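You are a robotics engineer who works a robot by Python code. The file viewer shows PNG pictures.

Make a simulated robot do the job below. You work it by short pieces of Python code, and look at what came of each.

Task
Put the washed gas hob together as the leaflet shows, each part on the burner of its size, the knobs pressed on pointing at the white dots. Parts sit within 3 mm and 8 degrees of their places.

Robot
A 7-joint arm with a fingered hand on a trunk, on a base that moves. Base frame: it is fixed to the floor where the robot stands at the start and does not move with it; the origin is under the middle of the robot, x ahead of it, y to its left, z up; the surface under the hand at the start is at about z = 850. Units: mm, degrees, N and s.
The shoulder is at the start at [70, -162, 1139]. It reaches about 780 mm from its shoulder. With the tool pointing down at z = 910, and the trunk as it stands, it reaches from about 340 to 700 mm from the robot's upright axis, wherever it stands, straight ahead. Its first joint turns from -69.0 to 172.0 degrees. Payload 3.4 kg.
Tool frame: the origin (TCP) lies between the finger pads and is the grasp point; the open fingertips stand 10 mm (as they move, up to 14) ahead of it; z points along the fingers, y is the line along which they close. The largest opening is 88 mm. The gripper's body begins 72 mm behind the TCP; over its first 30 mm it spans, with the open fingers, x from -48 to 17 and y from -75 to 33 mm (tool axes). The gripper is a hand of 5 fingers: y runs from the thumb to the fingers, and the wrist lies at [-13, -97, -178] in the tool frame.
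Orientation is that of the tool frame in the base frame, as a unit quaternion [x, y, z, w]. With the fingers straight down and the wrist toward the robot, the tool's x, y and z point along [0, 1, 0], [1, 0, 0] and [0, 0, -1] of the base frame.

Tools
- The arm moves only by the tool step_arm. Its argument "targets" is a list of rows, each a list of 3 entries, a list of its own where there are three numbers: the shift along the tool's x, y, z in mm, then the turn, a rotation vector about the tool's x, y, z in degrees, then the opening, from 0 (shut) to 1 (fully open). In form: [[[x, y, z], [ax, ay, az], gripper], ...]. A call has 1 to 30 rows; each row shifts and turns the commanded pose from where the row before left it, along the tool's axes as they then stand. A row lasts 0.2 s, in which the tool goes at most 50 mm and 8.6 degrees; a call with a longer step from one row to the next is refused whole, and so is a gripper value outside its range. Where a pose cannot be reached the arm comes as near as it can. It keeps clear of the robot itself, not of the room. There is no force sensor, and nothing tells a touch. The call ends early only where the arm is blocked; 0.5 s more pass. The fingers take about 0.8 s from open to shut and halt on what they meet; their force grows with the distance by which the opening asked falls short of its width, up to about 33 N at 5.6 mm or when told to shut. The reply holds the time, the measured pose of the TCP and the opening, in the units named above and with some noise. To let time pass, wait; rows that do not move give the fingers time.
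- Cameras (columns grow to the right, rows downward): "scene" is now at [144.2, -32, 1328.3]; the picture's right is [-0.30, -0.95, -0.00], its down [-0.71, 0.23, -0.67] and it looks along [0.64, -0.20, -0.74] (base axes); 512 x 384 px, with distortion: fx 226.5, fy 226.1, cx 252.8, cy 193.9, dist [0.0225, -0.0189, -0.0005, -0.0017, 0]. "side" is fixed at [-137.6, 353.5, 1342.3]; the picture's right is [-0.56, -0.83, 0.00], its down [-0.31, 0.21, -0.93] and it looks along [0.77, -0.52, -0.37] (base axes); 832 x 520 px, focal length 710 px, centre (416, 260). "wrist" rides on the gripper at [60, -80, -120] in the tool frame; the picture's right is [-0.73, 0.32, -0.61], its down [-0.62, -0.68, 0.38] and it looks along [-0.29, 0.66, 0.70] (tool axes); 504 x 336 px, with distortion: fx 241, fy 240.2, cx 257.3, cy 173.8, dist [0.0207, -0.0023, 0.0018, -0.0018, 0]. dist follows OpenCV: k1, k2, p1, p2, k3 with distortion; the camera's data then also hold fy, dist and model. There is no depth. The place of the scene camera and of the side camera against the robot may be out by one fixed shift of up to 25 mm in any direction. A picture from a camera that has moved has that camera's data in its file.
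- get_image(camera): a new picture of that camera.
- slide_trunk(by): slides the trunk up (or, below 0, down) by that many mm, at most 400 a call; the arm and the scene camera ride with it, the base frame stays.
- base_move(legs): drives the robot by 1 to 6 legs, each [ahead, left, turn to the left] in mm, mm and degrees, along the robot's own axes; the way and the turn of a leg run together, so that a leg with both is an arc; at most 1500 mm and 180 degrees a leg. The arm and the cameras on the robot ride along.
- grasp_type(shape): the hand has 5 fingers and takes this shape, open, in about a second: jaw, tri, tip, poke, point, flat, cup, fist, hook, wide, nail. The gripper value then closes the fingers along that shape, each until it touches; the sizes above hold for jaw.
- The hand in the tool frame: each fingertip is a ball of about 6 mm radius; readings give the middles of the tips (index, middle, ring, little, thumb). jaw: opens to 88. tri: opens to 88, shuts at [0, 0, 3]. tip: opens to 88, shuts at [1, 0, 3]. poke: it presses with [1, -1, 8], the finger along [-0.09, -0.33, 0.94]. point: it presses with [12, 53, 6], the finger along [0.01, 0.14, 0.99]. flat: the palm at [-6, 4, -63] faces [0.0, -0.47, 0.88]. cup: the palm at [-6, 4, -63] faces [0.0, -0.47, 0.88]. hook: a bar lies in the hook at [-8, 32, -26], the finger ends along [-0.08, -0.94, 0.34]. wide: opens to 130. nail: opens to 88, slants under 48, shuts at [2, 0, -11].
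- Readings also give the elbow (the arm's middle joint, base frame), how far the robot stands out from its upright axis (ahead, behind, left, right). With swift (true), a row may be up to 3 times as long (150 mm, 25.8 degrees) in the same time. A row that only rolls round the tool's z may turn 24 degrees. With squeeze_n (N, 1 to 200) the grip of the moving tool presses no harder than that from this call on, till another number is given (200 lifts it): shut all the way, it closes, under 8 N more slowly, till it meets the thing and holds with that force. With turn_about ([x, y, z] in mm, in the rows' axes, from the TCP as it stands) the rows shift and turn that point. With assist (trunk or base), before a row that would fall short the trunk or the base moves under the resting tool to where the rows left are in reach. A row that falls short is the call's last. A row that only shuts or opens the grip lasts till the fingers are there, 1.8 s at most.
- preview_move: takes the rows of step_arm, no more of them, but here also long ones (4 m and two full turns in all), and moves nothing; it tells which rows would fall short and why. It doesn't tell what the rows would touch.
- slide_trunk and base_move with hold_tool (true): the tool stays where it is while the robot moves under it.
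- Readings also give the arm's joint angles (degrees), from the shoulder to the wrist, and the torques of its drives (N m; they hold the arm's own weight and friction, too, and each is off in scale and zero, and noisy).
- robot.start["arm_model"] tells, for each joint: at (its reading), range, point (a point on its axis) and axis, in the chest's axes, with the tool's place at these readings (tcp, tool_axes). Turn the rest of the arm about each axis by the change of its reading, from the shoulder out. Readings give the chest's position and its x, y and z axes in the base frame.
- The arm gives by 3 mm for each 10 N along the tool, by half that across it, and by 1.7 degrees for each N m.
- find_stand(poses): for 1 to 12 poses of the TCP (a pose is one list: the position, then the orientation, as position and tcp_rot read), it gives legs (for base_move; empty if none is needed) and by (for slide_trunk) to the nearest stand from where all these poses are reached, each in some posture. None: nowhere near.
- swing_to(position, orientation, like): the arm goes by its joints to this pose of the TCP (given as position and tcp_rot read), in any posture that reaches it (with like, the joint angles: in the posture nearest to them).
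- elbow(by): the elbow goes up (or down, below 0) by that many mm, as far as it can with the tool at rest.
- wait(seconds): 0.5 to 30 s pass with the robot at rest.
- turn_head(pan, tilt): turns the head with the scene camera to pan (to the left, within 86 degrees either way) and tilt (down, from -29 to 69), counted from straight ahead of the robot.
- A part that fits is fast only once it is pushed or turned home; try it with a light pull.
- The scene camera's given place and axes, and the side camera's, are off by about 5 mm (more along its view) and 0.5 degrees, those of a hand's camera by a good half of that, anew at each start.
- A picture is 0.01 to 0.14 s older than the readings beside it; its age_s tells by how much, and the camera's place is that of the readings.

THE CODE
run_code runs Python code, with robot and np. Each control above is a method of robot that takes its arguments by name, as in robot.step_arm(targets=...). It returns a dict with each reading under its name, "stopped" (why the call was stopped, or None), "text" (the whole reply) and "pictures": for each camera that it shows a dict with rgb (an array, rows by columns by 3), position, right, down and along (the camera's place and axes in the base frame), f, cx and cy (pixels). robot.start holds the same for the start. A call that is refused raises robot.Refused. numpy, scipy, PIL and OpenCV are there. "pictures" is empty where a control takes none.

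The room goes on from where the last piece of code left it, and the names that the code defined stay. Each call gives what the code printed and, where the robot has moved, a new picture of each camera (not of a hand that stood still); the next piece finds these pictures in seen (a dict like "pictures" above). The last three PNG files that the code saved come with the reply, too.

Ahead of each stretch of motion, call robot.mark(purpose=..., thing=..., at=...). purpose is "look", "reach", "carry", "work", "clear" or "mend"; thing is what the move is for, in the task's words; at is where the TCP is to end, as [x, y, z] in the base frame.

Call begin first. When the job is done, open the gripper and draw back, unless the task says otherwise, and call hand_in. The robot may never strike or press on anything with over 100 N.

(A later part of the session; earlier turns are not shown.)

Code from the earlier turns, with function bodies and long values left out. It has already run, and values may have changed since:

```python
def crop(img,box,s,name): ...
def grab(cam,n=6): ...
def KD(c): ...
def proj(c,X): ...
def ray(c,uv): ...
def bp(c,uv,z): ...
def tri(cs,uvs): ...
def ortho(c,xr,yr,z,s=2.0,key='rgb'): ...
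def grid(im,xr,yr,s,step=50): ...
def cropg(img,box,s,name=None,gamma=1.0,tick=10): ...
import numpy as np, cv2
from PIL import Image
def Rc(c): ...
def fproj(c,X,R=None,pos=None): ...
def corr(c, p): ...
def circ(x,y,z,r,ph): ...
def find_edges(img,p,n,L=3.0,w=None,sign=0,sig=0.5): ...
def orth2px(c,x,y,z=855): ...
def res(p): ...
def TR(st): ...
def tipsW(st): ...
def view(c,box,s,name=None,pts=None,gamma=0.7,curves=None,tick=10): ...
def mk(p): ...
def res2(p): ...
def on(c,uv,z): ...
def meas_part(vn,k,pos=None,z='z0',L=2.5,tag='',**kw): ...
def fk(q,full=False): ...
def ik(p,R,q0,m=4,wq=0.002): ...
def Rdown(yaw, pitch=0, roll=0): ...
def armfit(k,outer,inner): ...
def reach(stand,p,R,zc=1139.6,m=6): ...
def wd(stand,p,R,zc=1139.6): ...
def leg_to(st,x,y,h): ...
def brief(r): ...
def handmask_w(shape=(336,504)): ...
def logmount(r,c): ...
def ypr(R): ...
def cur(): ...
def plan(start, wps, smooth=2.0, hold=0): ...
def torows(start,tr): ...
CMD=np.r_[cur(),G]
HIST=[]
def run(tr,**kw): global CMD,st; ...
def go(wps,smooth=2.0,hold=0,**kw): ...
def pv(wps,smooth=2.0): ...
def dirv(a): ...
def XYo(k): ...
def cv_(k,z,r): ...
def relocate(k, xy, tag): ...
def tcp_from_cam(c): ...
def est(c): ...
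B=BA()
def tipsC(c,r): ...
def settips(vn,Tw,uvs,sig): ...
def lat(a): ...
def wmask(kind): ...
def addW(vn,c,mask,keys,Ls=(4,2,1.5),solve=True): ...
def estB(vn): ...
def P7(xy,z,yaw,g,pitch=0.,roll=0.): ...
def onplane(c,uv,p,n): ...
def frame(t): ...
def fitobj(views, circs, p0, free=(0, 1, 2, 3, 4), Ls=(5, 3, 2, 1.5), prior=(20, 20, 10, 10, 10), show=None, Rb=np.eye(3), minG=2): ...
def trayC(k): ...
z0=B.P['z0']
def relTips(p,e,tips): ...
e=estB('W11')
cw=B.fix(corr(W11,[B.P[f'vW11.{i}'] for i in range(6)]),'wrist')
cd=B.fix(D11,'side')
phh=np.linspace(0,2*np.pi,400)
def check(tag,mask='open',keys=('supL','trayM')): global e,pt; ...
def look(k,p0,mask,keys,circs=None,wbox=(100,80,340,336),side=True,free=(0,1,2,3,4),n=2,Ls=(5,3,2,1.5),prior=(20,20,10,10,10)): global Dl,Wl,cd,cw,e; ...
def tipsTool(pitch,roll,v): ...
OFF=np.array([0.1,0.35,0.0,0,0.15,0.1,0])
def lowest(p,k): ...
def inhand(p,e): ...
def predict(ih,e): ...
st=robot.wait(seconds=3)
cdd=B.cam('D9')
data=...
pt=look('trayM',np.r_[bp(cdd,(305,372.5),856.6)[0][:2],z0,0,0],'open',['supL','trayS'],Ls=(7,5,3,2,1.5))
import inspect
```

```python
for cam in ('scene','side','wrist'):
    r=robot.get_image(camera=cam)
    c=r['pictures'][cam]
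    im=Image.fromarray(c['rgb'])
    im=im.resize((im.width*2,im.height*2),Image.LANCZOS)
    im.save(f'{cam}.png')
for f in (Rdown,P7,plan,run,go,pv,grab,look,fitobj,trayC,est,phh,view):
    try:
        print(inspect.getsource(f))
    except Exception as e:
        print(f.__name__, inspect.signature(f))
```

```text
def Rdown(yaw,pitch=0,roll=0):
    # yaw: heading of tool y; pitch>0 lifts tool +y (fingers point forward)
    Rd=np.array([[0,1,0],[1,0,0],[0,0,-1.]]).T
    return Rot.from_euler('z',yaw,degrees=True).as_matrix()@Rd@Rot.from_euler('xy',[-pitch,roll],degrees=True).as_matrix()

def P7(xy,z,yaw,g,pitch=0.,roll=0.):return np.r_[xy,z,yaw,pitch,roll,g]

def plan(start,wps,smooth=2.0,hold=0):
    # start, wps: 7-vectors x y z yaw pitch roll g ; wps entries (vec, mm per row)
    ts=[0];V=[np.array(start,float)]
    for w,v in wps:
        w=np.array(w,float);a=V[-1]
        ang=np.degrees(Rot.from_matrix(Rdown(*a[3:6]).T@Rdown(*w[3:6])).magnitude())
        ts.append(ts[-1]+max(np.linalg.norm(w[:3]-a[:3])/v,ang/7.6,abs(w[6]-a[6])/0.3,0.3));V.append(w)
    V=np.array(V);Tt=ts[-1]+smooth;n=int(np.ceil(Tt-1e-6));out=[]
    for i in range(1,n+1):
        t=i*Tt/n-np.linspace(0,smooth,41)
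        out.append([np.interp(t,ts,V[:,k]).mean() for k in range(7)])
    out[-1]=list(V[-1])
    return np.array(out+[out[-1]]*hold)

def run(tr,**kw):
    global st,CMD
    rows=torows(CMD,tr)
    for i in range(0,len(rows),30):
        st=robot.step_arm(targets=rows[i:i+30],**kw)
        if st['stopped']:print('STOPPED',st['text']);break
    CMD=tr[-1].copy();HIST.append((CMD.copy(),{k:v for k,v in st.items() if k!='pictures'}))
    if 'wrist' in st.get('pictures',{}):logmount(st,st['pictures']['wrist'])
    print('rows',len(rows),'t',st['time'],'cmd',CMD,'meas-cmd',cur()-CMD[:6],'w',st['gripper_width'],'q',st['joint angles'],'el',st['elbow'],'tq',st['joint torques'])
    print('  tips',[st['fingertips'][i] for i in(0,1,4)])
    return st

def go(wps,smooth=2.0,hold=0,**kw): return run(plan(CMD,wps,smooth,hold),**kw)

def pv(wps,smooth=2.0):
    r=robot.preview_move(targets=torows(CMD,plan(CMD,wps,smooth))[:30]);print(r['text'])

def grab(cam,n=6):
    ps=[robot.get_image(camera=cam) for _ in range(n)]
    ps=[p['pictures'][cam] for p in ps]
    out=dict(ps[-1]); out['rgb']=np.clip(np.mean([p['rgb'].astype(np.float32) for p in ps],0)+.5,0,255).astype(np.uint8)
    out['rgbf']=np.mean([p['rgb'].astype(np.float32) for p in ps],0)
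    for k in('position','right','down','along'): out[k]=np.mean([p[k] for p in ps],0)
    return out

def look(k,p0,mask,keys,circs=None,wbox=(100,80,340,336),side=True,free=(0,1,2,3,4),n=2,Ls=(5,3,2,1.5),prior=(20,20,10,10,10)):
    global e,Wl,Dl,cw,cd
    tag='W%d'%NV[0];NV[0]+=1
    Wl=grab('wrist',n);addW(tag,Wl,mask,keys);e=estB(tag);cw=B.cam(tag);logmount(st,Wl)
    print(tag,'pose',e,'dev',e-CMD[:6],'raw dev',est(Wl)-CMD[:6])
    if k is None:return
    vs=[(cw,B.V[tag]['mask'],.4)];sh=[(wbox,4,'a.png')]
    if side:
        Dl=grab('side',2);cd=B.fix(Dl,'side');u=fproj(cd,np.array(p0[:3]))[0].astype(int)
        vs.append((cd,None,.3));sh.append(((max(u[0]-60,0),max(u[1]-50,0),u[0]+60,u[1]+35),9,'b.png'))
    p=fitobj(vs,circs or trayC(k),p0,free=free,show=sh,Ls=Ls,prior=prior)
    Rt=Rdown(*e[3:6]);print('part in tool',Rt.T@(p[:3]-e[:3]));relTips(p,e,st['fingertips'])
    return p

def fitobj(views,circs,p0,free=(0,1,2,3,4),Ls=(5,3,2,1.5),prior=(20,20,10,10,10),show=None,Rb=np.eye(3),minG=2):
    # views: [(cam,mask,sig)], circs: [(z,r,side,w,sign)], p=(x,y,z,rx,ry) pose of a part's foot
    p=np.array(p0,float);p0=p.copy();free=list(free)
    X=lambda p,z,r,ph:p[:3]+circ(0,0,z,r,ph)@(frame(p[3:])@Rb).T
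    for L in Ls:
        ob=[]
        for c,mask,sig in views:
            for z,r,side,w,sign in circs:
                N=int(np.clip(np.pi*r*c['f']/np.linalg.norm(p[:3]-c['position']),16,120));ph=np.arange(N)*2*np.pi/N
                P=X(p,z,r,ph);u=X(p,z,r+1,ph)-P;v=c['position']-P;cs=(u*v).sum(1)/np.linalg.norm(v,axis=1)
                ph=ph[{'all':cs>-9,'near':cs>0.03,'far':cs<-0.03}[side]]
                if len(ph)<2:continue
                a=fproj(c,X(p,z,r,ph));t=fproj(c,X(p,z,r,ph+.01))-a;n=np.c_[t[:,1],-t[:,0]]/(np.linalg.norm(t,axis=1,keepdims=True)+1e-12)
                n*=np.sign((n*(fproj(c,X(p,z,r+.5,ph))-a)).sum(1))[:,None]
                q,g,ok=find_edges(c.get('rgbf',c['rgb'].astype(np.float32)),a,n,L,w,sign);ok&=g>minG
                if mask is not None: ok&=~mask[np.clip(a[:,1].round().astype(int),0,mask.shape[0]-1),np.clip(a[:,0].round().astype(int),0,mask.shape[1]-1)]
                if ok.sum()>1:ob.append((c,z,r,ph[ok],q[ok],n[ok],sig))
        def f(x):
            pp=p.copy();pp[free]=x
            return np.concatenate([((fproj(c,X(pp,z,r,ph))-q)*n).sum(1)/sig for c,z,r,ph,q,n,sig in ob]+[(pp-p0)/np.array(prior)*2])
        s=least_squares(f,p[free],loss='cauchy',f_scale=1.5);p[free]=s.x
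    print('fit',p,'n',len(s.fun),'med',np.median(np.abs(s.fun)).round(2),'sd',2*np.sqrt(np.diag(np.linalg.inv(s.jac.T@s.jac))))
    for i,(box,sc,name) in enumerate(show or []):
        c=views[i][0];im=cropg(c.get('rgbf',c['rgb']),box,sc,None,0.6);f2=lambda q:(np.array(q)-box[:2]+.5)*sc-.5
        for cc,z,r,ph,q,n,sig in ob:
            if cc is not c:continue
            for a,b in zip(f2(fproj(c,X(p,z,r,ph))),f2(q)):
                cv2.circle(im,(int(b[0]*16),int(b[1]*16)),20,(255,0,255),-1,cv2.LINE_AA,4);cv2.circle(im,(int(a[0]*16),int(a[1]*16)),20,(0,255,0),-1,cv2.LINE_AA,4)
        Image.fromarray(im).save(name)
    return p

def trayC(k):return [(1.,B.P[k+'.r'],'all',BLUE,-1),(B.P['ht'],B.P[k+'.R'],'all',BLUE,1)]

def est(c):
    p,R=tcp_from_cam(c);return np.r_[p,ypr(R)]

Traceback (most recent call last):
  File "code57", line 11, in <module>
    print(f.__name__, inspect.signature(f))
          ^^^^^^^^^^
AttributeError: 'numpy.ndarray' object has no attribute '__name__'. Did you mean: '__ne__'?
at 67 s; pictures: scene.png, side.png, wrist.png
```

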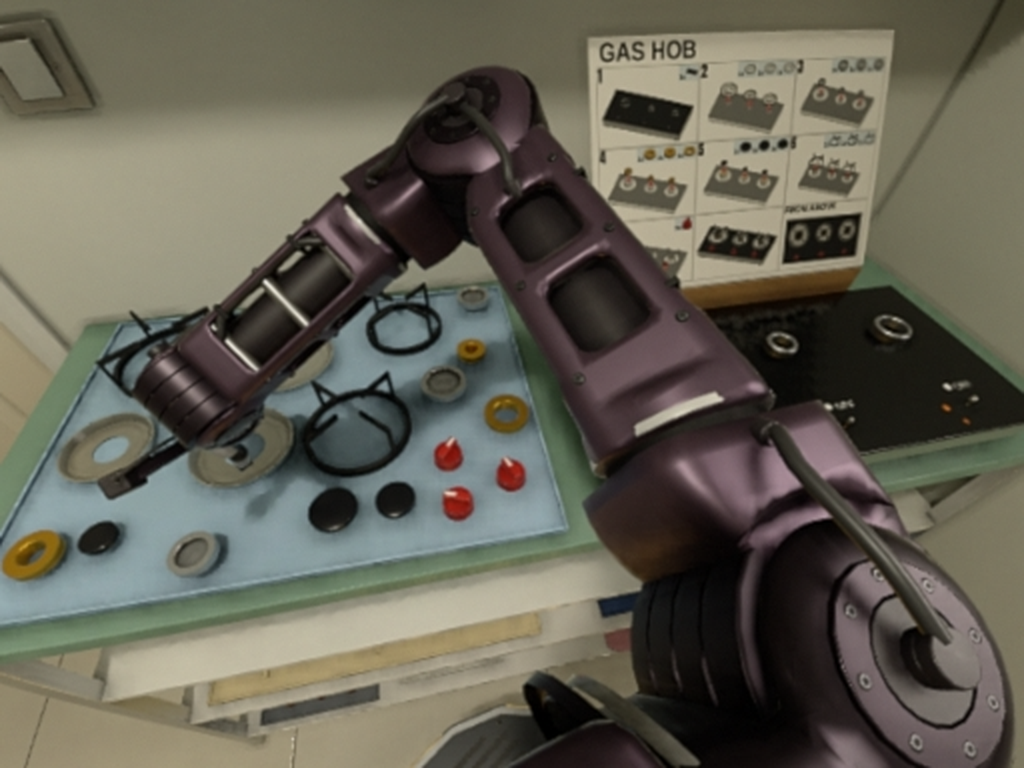

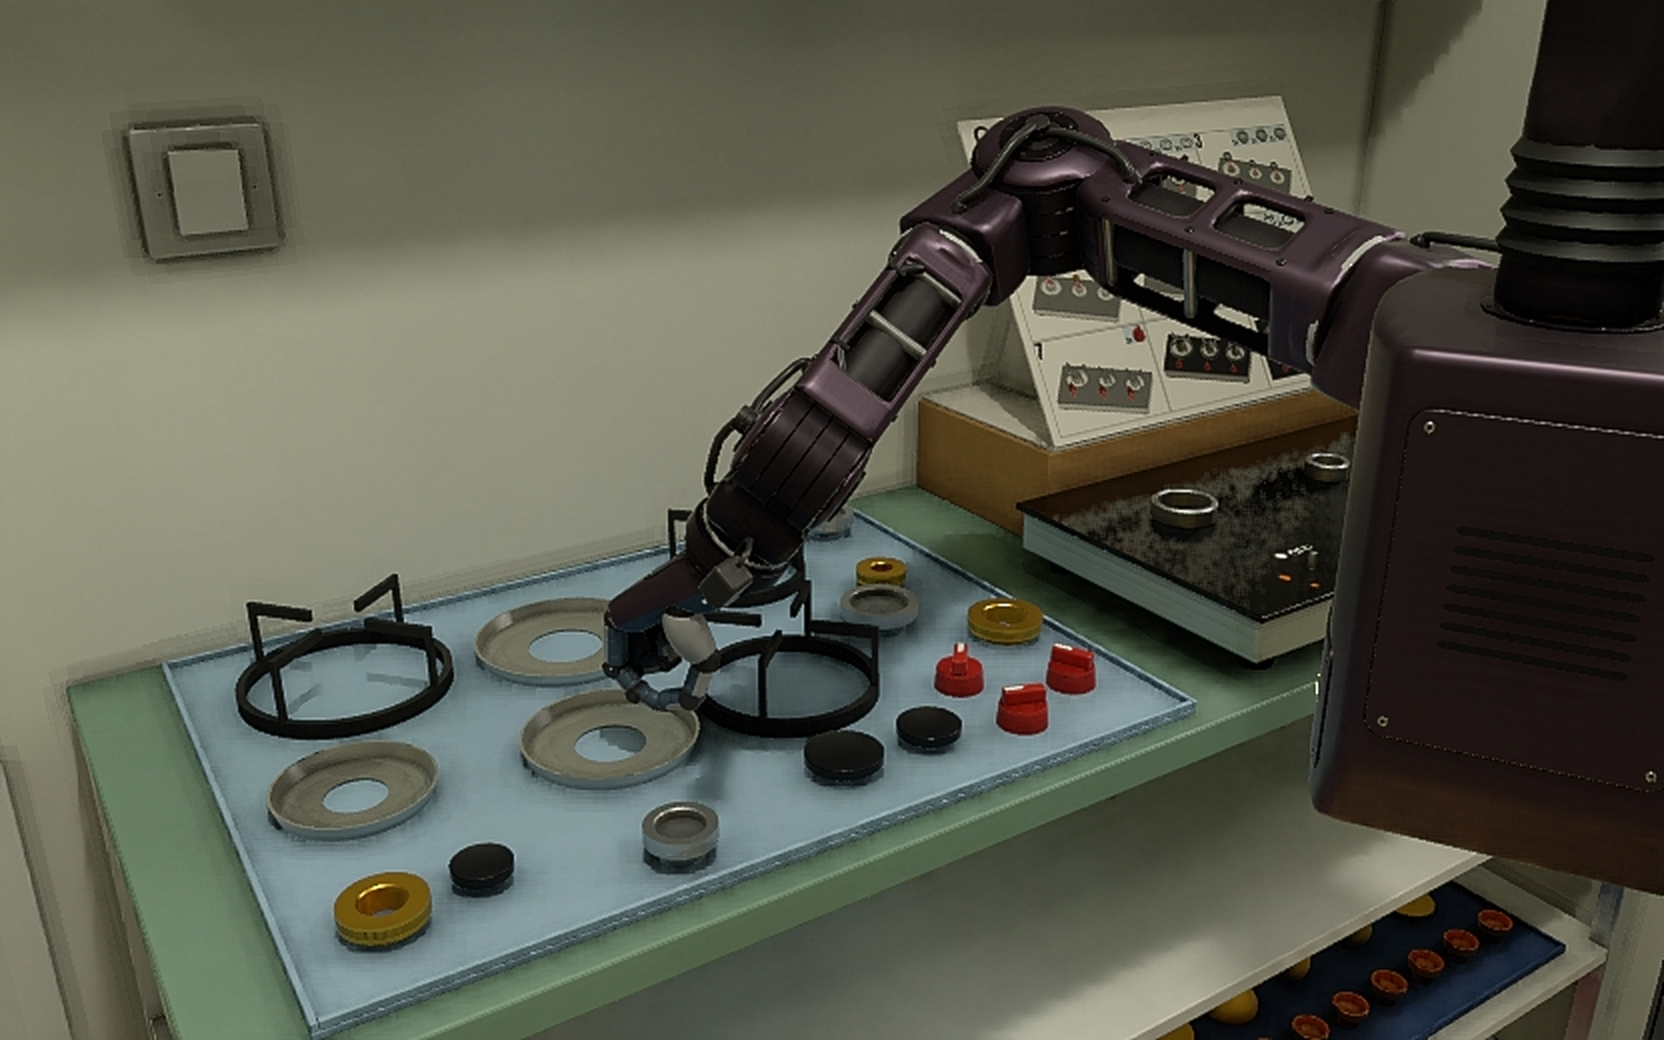

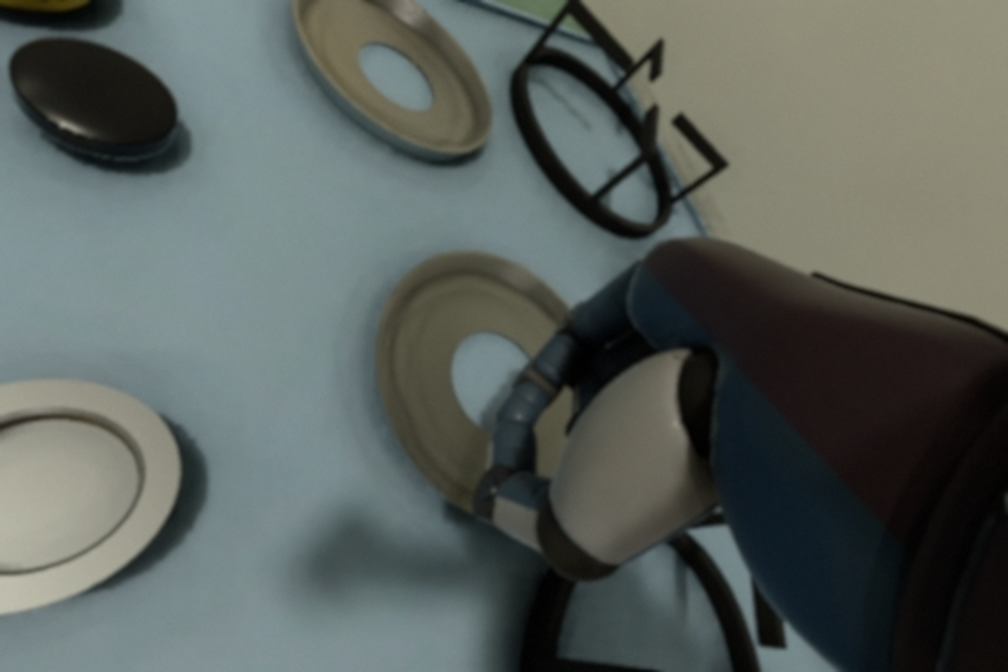

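```python
relocate('trayM',pt[:2],'m5')
pt=look('trayM',pt,'shut',['baseS','capS','trayS','supL'],wbox=(140,90,340,300))
print(pt)
print([ (h[0].round(2).tolist(),h[1]['gripper_width']) for h in HIST[-10:]])
```

```text
W32 pose [570.87  -0.46 894.4   30.17  -1.08  -0.05] dev [ 0.58  0.35 -0.14  0.17  0.07  0.05] raw dev [1.22 0.48 0.84 0.16 0.07 0.05]
fit [613.75  16.6  856.12   0.13   0.19] n 247 med 0.44 sd [0.19 0.11 0.17 0.2  0.14]
part in tool [-6.77 46.35 37.42]
r,h: [(45.3, 49.6), (47.0, 87.9), (50.7, 93.0), (54.6, 98.2), (51.5, 50.5)]
[613.75  16.6  856.12   0.13   0.19]
[([572.49, 1.89, 850.14, 30.0, -1.6, 0.0, 0.0], 31.1), ([572.49, 1.89, 874.14, 30.0, -1.6, 0.0, 0.0], 26.0), ([572.49, 1.89, 856.14, 30.0, 1.4, 0.0, 0.5], 43.6), ([572.03, -0.89, 851.94, 30.0, -6.55, -0.1, 0.0], 29.8), ([570.25, -1.19, 852.64, 30.0, -9.55, -0.1, 0.0], 29.9), ([570.25, -1.19, 876.64, 30.0, -9.55, -0.1, 0.0], 5.1), ([570.29, -0.81, 850.54, 30.0, -1.15, -0.1, 0.0], 27.4), ([570.29, -0.81, 872.54, 30.0, -1.15, -0.1, 0.0], 24.4), ([570.29, -0.81, 880.54, 30.0, -1.15, -0.1, 0.0], 24.0), ([570.29, -0.81, 894.54, 30.0, -1.15, -0.1, 0.0], 23.2)]
at 67 s; pictures: a.png, b.png
```

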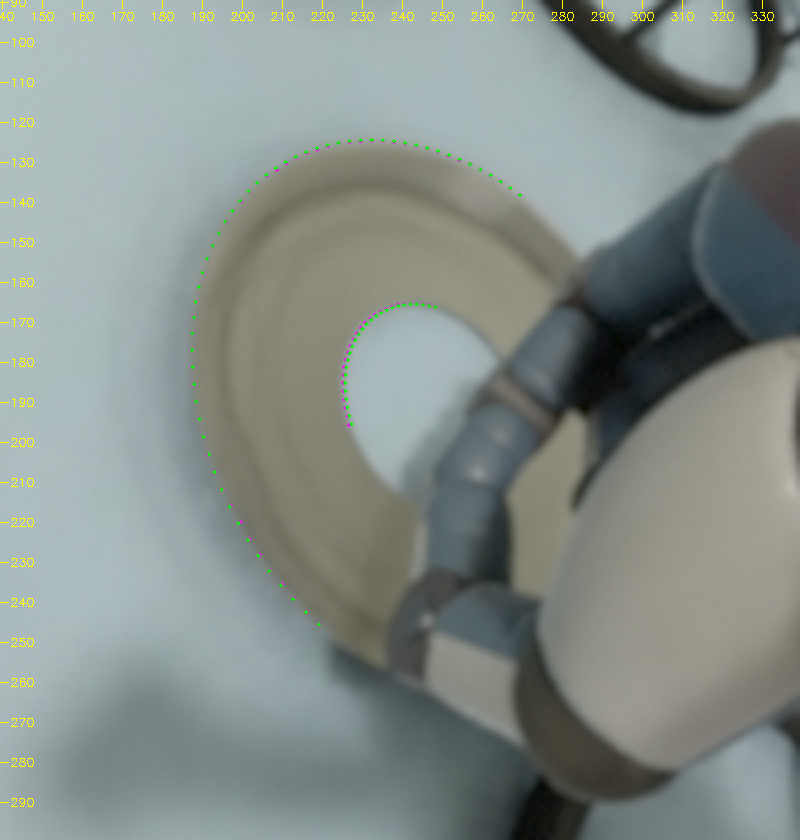

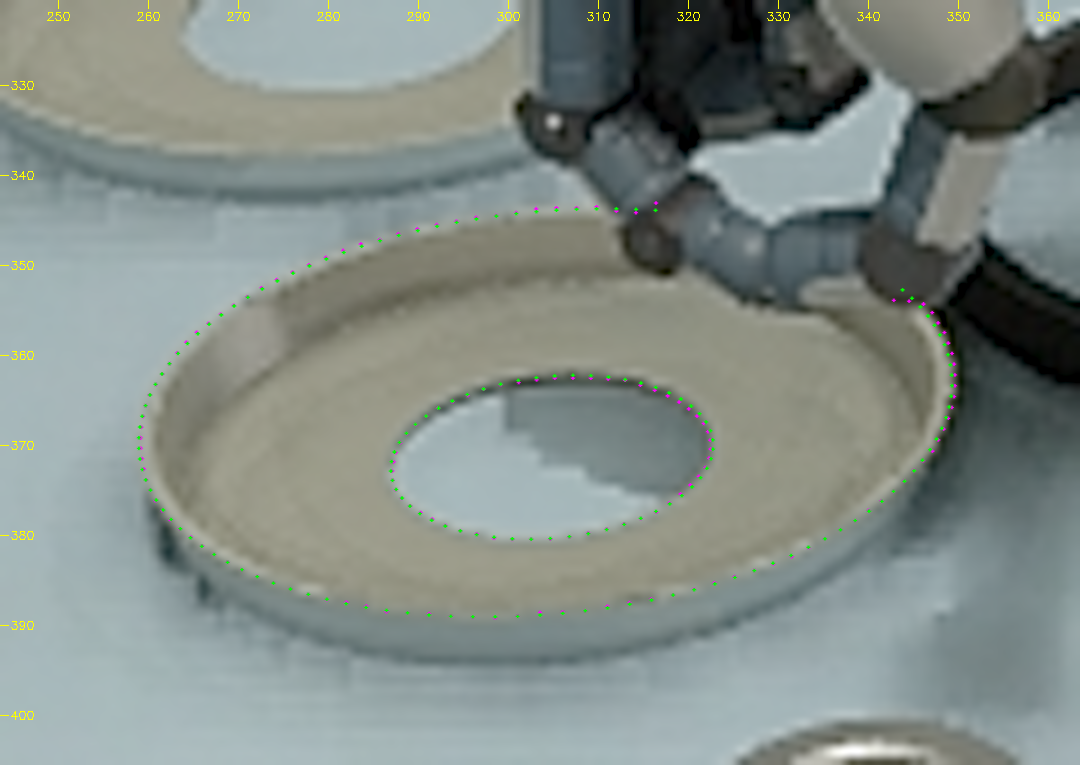

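```python
c=pt[:2]
xy=c-42.8*dirv(30)-0.8*lat(30)-OFF[:2]
G=np.r_[xy,z0-3.6,30,-6.55,-0.1,0.5]
print(G)
robot.mark(purpose='mend',thing='medium drip tray',at=list(G[:3]))
A=G.copy();A[2]+=20
go([(A,14),(G,8)],smooth=1.5,hold=1)
G2=G.copy();G2[6]=0
run(np.array([G2,G2]),squeeze_n=13)
p1=look('trayM',pt,'shut',['baseS','capS','trayS','supL'],wbox=(140,90,340,300))
lowest(p1,'trayM')
```

```text
[576.98  -5.84 851.94  30.    -6.55  -0.1    0.5 ]
rows 7 t 68.3 cmd [576.98  -5.84 851.94  30.    -6.55  -0.1    0.5 ] meas-cmd [ 0.82  1.64  1.76  0.21  0.1  -0.17] w 43.1 q [100.6, 22.3, -124.6, 102.0, 57.6, -55.8, 95.5] el [548.3, -275.5, 1177.2] tq [11.95, -0.43, 3.12, 0.18, 0.05, -0.16, 0.06]
  tips [[1.2, 28.1, -11.2], [-6.1, -2.0, -39.2], [-0.6, -27.6, -11.7]]
rows 2 t 69.7 cmd [576.98  -5.84 851.94  30.    -6.55  -0.1    0.  ] meas-cmd [ 0.52  1.44  1.56  0.21  0.04 -0.07] w 29.7 q [100.6, 22.3, -124.6, 102.1, 57.7, -55.9, 95.5] el [548.3, -275.5, 1177.2] tq [12.4, -0.26, 3.37, -0.16, -0.11, -0.17, 0.07]
  tips [[1.9, 19.8, -9.9], [-7.4, -3.2, -43.4], [0.9, -22.8, -10.9]]
W33 pose [577.8   -4.93 853.2   30.23  -6.52  -0.13] dev [ 0.82  0.91  1.26  0.23  0.03 -0.03] raw dev [ 0.88  0.94  1.36  0.29  0.05 -0.07]
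fit [612.05  16.03 856.16  -0.14   0.19] n 222 med 0.43 sd [0.16 0.09 0.2  0.24 0.14]
part in tool [ 0.86 39.56 -7.5 ]
r,h: [(19.4, 4.5), (39.4, 40.4), (46.4, 46.4), (51.0, 51.6), (61.6, 10.2)]
lowest foot z 855.9 tilt 0.2 about lat 0.2 about dir -0.0
at 70 s; pictures: scene, wrist, side, a.png, b.png
```

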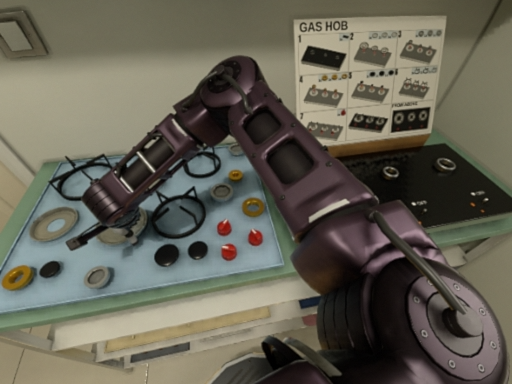

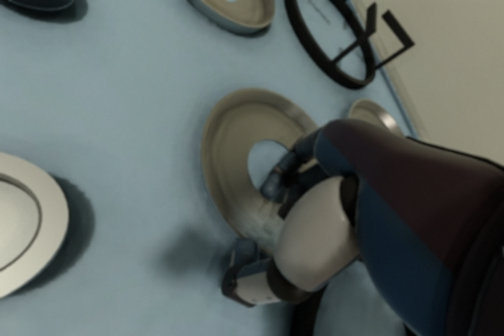

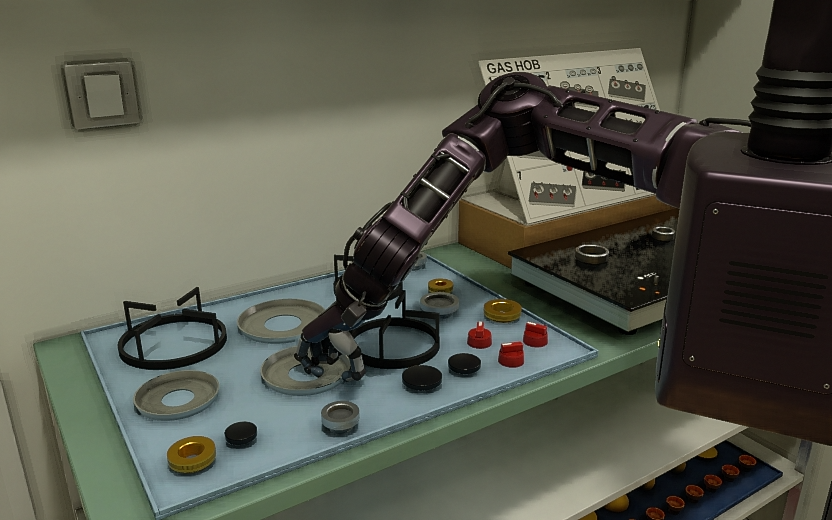

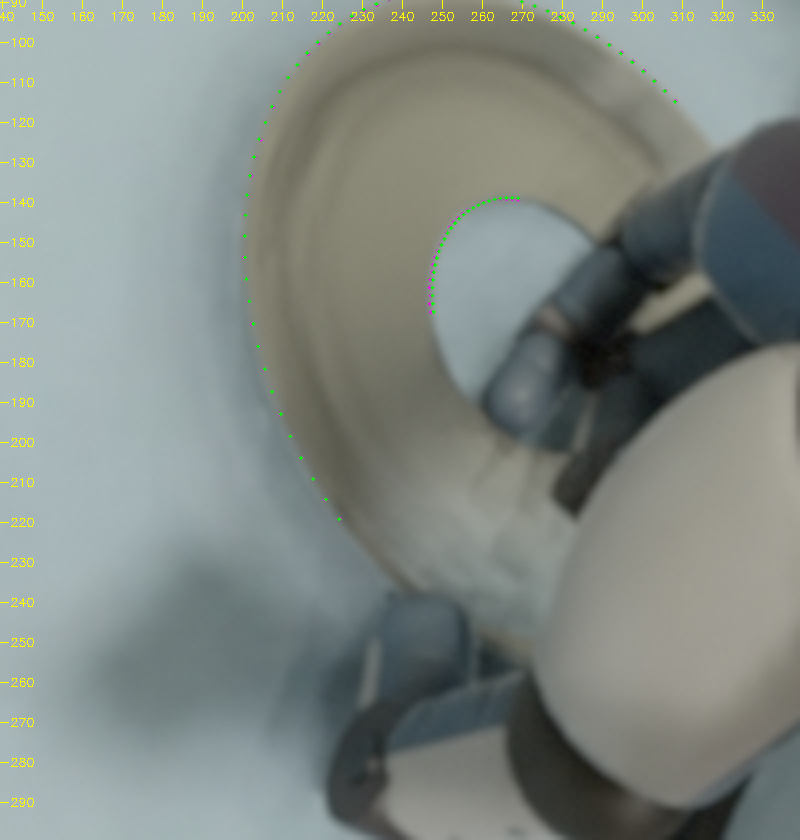

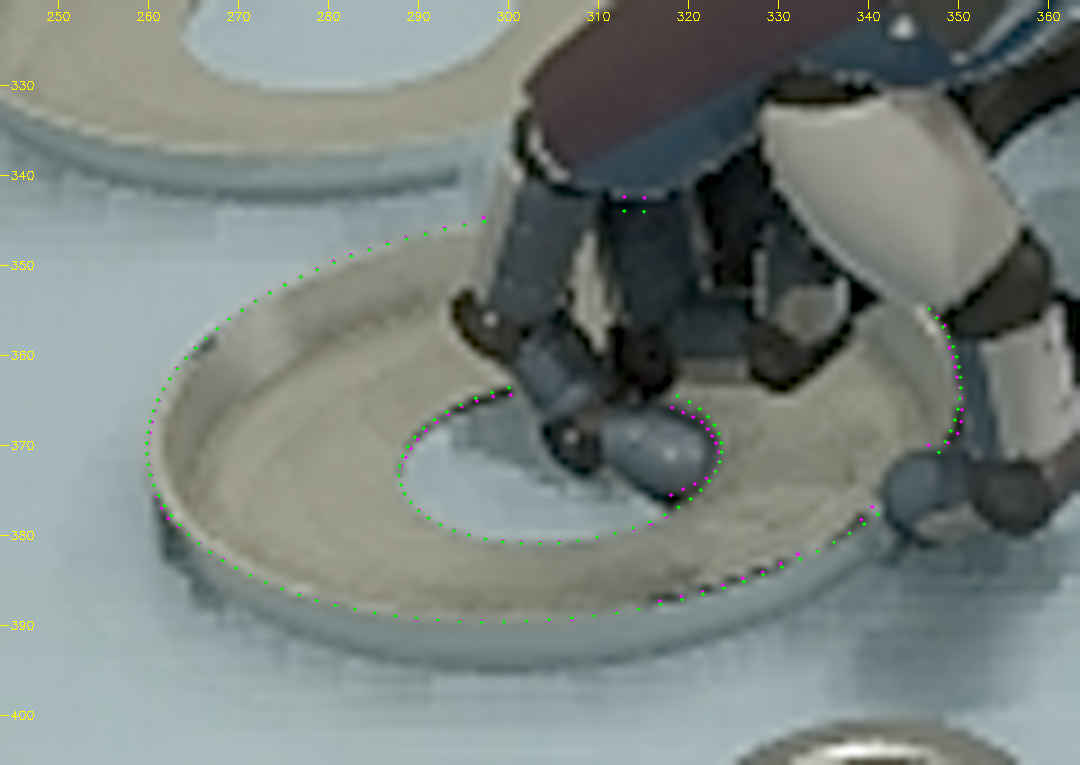

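```python
ih0=inhand(p1,e)
U=CMD.copy();U[2]+=26
robot.mark(purpose='carry',thing='medium drip tray',at=list(U[:3]))
go([(U,8)],smooth=1.0)
pp=predict(ih0,cur());print(pp)
p2=look('trayM',np.r_[pp[:2],pp[2]-4,*(5*lat(30))],'shut',['baseS','capS','trayS','supL'],wbox=(140,70,340,280),Ls=(8,5,3,2,1.5))
lowest(p2,'trayM')
```

```text
rows 5 t 71.2 cmd [576.98  -5.84 877.94  30.    -6.55  -0.1    0.  ] meas-cmd [ 0.22  2.84  0.36  0.14 -0.02  0.02] w 12.7 q [103.5, 23.1, -123.1, 103.5, 61.1, -57.4, 93.4] el [547.2, -277.5, 1191.5] tq [12.88, -1.34, 4.07, -0.92, -0.21, -0.03, 0.05]
  tips [[3.3, 10.0, -10.3], [-7.4, -4.1, -39.8], [1.6, -14.1, -11.9]]
[611.49  17.92 881.22  -0.13   0.26]
W34 pose [577.16  -4.11 877.2   30.23  -6.51  -0.13] dev [ 0.17  1.73 -0.74  0.23  0.04 -0.03] raw dev [ 0.76  1.83 -1.16  0.23  0.02 -0.04]
fit [616.29  17.95 856.24  -0.1    0.2 ] n 247 med 0.49 sd [0.17 0.1  0.17 0.21 0.15]
part in tool [-0.59 47.01 15.73]
r,h: [(34.2, 29.9), (45.2, 60.8), (49.5, 68.3), (55.4, 73.4), (57.8, 34.2)]
lowest foot z 856.0 tilt 0.2 about lat 0.2 about dir 0.0
at 72 s; pictures: scene, wrist, side, a.png, b.png
```

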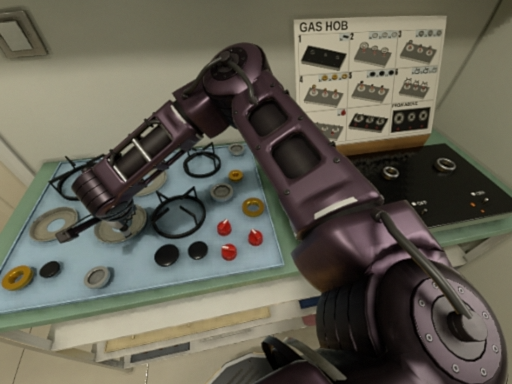

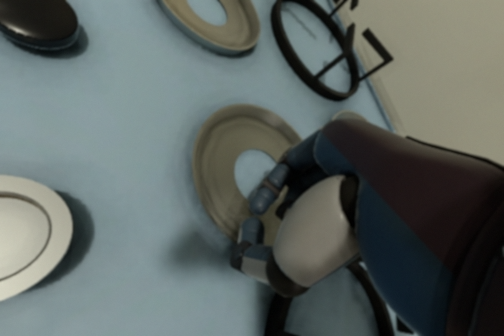

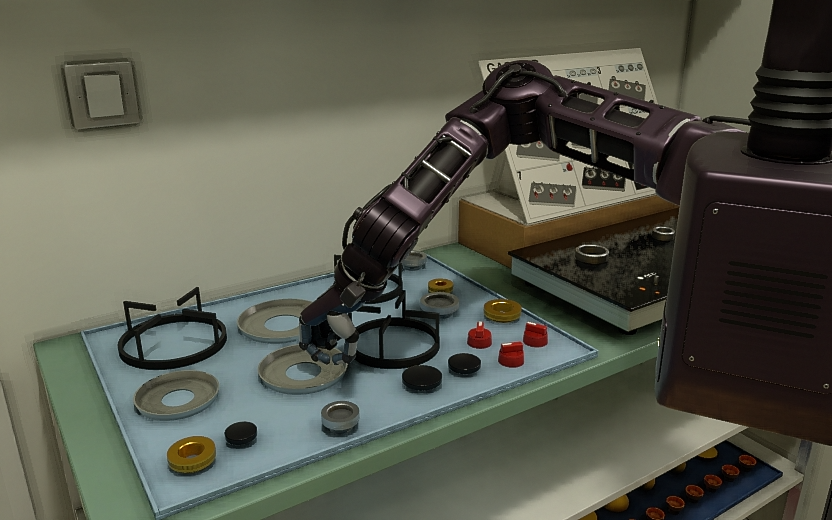

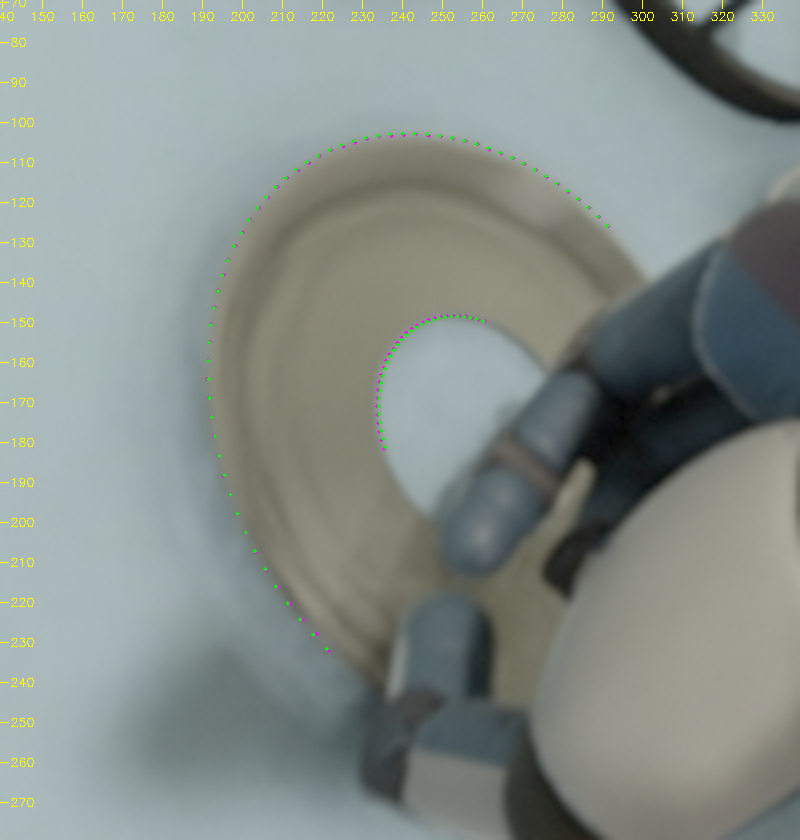

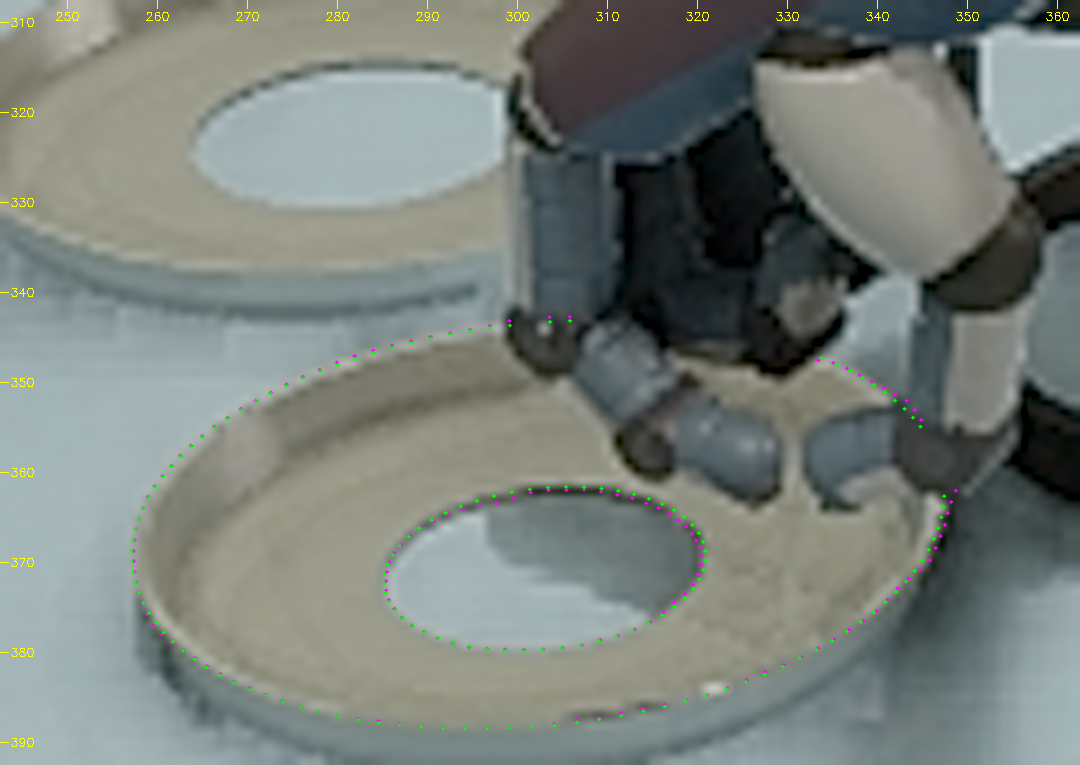

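```python
np.set_printoptions(linewidth=200)
for i,(c_,s_) in enumerate(HIST):
    print(i,s_['time'],s_['shape'],c_.round(1),np.array(s_['position']).round(1),s_['gripper_width'],[s_['fingertips'][j] for j in (0,1,4)],s_['joint torques'][0])
print([k for k in B.V])
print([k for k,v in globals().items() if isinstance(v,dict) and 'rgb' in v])
```

```text
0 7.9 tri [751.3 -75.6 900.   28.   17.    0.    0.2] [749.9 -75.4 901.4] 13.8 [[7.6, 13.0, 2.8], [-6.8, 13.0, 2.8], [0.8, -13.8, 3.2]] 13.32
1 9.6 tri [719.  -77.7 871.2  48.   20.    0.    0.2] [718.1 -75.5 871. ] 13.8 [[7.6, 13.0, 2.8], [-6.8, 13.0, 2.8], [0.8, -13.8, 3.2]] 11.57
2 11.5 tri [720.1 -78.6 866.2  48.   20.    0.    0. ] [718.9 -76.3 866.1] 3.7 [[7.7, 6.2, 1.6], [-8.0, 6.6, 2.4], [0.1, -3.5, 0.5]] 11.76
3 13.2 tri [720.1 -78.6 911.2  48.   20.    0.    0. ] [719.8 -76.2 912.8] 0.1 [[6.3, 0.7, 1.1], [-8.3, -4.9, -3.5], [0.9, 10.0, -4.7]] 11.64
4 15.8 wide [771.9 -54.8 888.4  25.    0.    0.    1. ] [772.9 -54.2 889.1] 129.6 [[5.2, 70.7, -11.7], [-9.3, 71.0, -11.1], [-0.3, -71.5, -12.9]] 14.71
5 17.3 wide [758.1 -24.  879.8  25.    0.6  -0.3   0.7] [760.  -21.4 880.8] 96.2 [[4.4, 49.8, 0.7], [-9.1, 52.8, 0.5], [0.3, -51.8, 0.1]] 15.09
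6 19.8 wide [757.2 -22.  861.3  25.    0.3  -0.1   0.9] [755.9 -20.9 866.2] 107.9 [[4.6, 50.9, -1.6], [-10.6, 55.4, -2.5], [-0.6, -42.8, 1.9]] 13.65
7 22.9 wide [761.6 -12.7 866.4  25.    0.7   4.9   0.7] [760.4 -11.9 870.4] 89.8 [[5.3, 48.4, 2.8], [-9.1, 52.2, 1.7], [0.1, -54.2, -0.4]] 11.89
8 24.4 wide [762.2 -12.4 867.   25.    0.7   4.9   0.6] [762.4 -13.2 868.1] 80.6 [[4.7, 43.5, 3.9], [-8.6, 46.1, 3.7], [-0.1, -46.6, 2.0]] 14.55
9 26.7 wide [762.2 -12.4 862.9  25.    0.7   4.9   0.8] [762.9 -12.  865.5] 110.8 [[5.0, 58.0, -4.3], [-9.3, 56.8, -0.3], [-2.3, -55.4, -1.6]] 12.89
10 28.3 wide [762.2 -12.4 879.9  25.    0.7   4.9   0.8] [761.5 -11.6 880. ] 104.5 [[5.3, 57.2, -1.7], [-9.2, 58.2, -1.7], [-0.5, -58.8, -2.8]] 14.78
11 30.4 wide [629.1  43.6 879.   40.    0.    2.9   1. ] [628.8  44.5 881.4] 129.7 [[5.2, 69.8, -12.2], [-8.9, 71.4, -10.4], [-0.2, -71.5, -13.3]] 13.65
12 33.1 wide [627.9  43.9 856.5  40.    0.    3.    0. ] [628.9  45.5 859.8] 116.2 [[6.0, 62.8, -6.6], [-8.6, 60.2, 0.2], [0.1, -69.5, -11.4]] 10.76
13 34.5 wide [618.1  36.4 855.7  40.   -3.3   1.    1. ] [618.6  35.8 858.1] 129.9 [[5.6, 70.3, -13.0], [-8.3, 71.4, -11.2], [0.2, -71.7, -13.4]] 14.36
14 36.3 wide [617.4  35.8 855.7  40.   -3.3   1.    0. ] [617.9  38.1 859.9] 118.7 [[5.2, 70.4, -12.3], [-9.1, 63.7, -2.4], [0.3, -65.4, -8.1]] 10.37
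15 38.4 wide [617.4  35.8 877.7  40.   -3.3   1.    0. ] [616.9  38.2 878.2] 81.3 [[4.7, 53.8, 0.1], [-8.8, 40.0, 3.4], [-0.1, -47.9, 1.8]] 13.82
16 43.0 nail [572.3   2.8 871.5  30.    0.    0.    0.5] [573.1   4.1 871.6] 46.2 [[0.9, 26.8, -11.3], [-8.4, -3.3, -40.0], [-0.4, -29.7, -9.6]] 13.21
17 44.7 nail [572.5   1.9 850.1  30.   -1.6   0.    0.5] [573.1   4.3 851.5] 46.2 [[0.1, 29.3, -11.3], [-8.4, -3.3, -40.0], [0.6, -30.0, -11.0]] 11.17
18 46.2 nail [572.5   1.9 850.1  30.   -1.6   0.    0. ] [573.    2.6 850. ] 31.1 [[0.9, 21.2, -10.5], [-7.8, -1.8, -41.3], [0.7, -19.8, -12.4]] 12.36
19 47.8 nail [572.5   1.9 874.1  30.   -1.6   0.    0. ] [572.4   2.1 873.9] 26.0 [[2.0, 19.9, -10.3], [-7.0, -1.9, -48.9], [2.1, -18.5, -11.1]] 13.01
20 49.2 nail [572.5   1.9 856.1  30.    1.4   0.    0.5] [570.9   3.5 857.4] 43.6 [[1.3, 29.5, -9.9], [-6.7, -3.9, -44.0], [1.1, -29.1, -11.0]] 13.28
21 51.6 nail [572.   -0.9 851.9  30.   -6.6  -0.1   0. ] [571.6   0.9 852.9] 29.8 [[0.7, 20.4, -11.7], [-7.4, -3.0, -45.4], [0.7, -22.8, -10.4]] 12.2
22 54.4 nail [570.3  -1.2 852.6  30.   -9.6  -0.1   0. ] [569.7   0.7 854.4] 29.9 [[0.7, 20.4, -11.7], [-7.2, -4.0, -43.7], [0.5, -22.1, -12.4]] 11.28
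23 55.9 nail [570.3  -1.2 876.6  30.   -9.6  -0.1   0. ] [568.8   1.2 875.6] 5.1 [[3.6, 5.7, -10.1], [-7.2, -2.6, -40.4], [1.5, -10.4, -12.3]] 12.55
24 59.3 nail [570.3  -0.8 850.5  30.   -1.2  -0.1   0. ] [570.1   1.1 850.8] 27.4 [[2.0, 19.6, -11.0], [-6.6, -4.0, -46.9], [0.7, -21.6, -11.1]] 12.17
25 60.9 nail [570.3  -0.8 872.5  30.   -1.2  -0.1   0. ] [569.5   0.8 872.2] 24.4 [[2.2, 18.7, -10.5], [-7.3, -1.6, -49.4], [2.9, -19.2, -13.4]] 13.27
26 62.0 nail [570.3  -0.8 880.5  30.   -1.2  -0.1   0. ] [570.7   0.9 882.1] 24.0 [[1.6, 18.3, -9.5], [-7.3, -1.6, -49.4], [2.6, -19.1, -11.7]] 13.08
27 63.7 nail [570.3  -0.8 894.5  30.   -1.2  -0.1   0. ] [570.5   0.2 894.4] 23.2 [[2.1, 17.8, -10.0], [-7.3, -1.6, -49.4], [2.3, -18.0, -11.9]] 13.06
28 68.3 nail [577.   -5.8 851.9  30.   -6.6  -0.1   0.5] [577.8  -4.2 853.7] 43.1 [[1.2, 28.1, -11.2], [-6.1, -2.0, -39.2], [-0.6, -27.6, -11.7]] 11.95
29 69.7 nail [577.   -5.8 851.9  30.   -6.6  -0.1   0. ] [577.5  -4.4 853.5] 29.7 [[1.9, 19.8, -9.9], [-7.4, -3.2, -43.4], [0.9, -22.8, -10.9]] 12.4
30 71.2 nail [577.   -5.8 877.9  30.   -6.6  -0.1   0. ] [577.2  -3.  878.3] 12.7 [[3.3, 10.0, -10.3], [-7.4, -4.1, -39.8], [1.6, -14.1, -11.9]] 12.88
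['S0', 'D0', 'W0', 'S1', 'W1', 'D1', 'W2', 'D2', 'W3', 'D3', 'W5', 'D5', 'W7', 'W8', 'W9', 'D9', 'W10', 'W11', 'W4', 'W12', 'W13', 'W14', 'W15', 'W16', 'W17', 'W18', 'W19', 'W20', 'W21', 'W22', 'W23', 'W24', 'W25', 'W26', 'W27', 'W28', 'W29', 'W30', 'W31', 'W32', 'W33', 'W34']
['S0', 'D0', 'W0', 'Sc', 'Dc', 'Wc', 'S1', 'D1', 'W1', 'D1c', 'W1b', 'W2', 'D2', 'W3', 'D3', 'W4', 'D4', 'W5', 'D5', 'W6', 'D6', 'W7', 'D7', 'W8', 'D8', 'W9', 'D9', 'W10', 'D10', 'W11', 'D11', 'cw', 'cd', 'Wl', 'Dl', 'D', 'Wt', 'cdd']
at 72 s; pictures: none, as the robot has not moved
```

```python
pt=p2.copy();relocate('trayM',pt[:2],'m6')
RM=B.P['trayM.R'];print(RM)
xy=pt[:2]-(RM-2.0)*dirv(30)-OFF[:2]-np.array([0.3,0.7])
G=np.r_[xy,z0+6.5,30,8,-0.1,0.22]
robot.mark(purpose='mend',thing='medium drip tray',at=list(G[:3]))
A=G.copy();A[2]=z0+36;A[6]=0.45
go([(A,20)],smooth=1.0,squeeze_n=200)
st=robot.grasp_type(shape='tri');CMD[6]=1;print(st['text'])
A=G.copy();A[2]=z0+22
go([(A,14),(G,6)],smooth=1.0,hold=1)
p1=look('trayM',pt,'shut',['baseS','capS','trayS','supL'],wbox=(140,90,340,300))
```

```text
58.95851377592308
rows 3 t 72.7 cmd [566.56 -11.58 891.54  30.     8.    -0.1    0.45] meas-cmd [ 0.64  3.68 -0.04  0.24  0.22  0.06] w 41.0 q [103.0, 24.9, -124.3, 116.7, 38.0, -67.8, 112.0] el [550.1, -290.6, 1189.3] tq [11.73, -1.25, 4.08, -0.55, -0.28, -0.22, 0.04]
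  tips [[0.3, 26.5, -11.2], [-7.1, -4.4, -39.1], [0.5, -26.1, -10.7]]
time: 73.6
position: [567.2, -8.1, 891.2]
tcp_rot: [0.497, 0.865, 0.061, 0.035]
gripper_width: 80.4
shape: tri
fingertips: [[6.9, 48.6, 2.7], [-8.0, 43.9, 4.2], [-20.9, -6.2, -46.4], [-30.4, -7.6, -52.0], [1.6, -49.8, 2.2]]
joint angles: [103.0, 24.9, -124.3, 116.6, 38.2, -67.8, 111.9]
joint torques: [12.4, -0.8, 4.02, -0.26, -0.37, -0.27, 0.06]
elbow: [550.1, -290.6, 1189.3]
trunk travel left (down, up): [-625.0, 315.0]
robot x, y, heading: [108.1, -231.3, 29.8]
stands out: [569.0, 261.0, 261.0, 341.0]
chest position: [106.9, -232.7, 1140.3]
chest axes: [[0.8668, 0.4987, -0.0009], [-0.4987, 0.8668, 0.0012], [0.0014, -0.0006, 1.0]]
head pan, tilt: [-42.0, 48.0]
rows 8 t 75.9 cmd [566.56 -11.58 862.04  30.     8.    -0.1    0.22] meas-cmd [-0.96  2.48  3.26  0.34  0.32  0.11] w 16.8 q [99.6, 24.0, -126.1, 115.0, 33.8, -67.4, 114.4] el [550.7, -284.9, 1172.5] tq [9.04, -0.95, 1.9, 0.7, 0.63, 0.29, -0.05]
  tips [[7.6, 17.9, 2.9], [-6.7, 15.9, 4.3], [-0.5, -10.3, 2.7]]
W35 pose [567.53 -10.33 866.12  30.19   8.38  -0.03] dev [0.97 1.24 4.09 0.19 0.38 0.07] raw dev [0.38 0.68 4.14 0.19 0.42 0.12]
fit [616.95  18.65 856.01   0.06   0.19] n 255 med 0.43 sd [0.21 0.09 0.15 0.16 0.13]
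part in tool [ 0.2  55.2  18.35]
r,h: [(39.9, 9.7), (41.5, 8.1), (73.4, 55.0), (78.6, 60.4), (67.1, 5.8)]
at 76 s; pictures: scene, wrist, side, a.png, b.png
```

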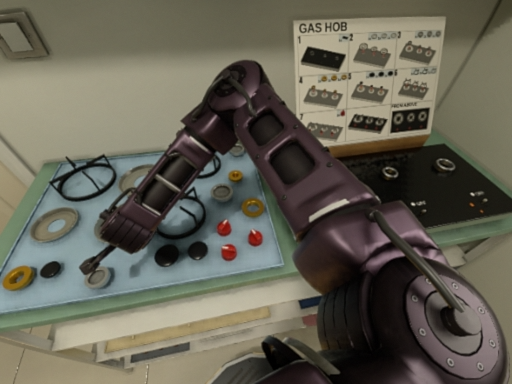

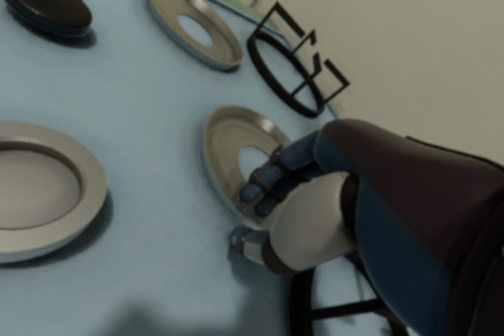

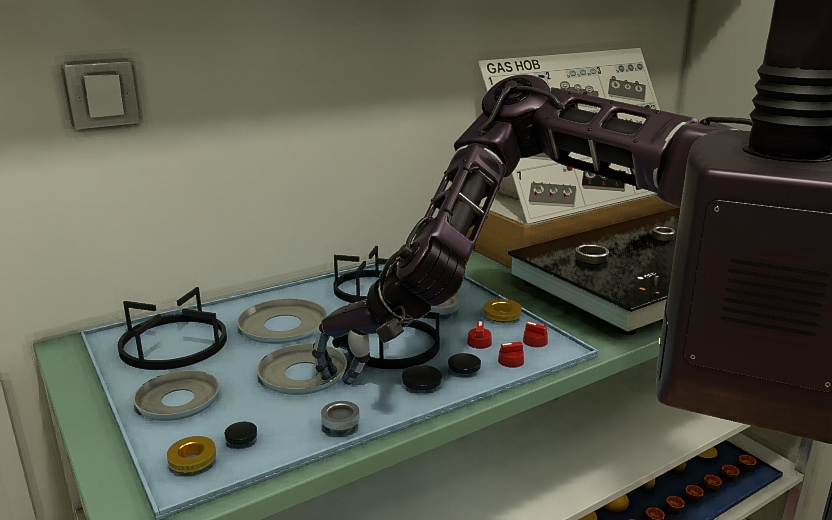

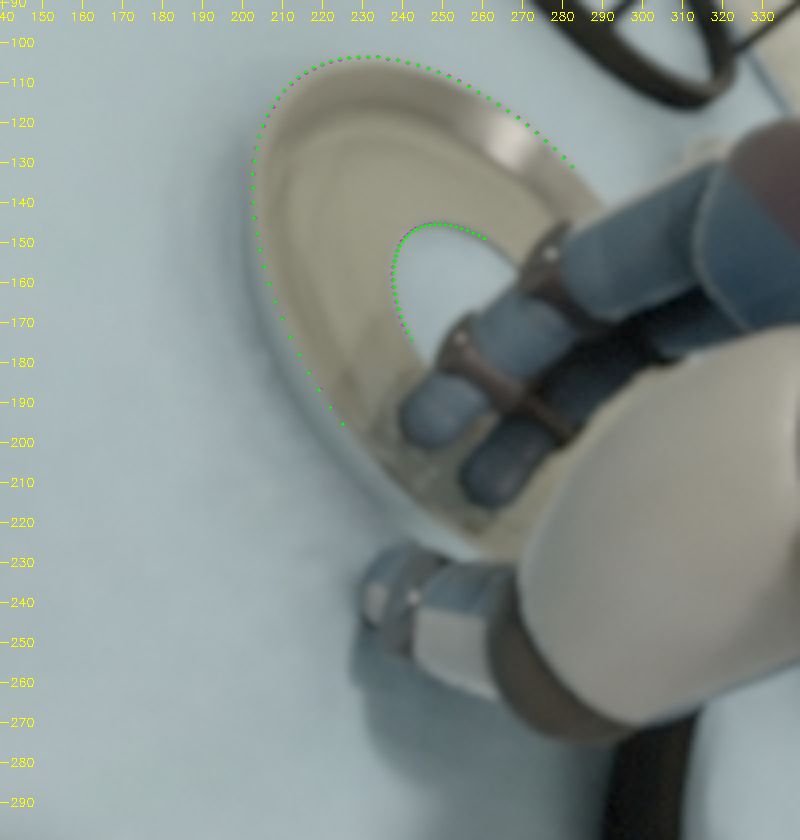

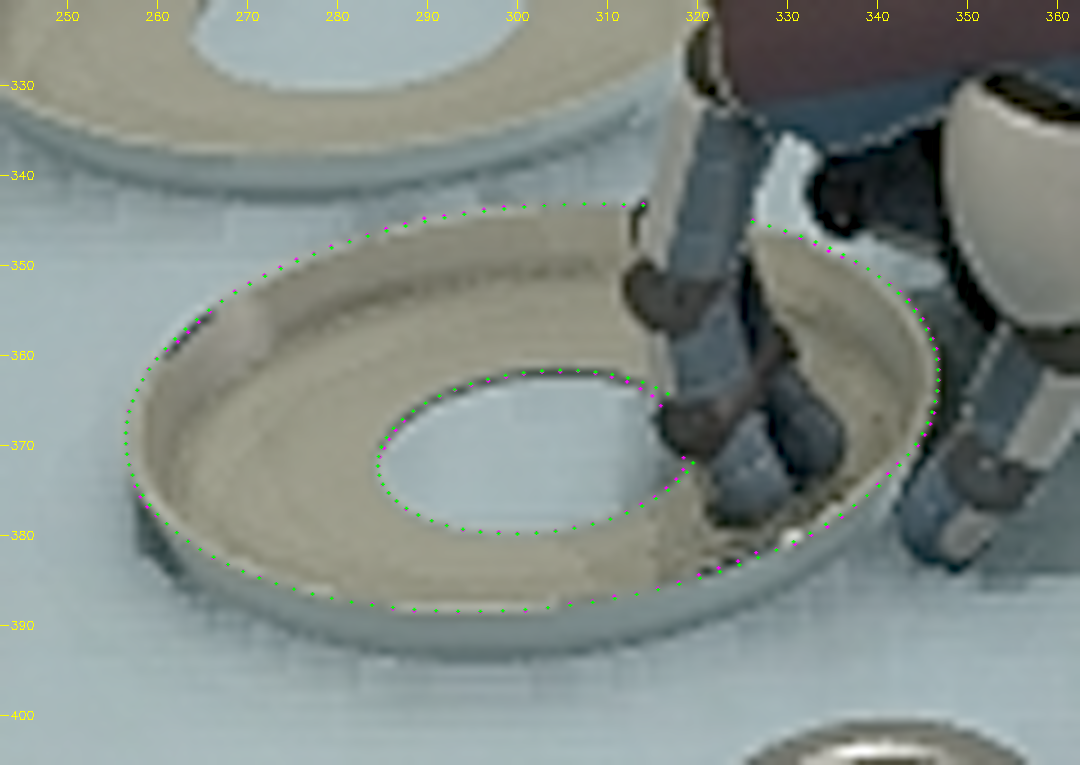

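```python
a=view(cw,(215,170,285,260),12,None,gamma=0.5);b=view(cd,(310,350,370,395),16,None,gamma=0.6)
Image.fromarray(a).save('a.png');Image.fromarray(b).save('b.png')
```

```text
at 76 s; pictures: a.png, b.png
```

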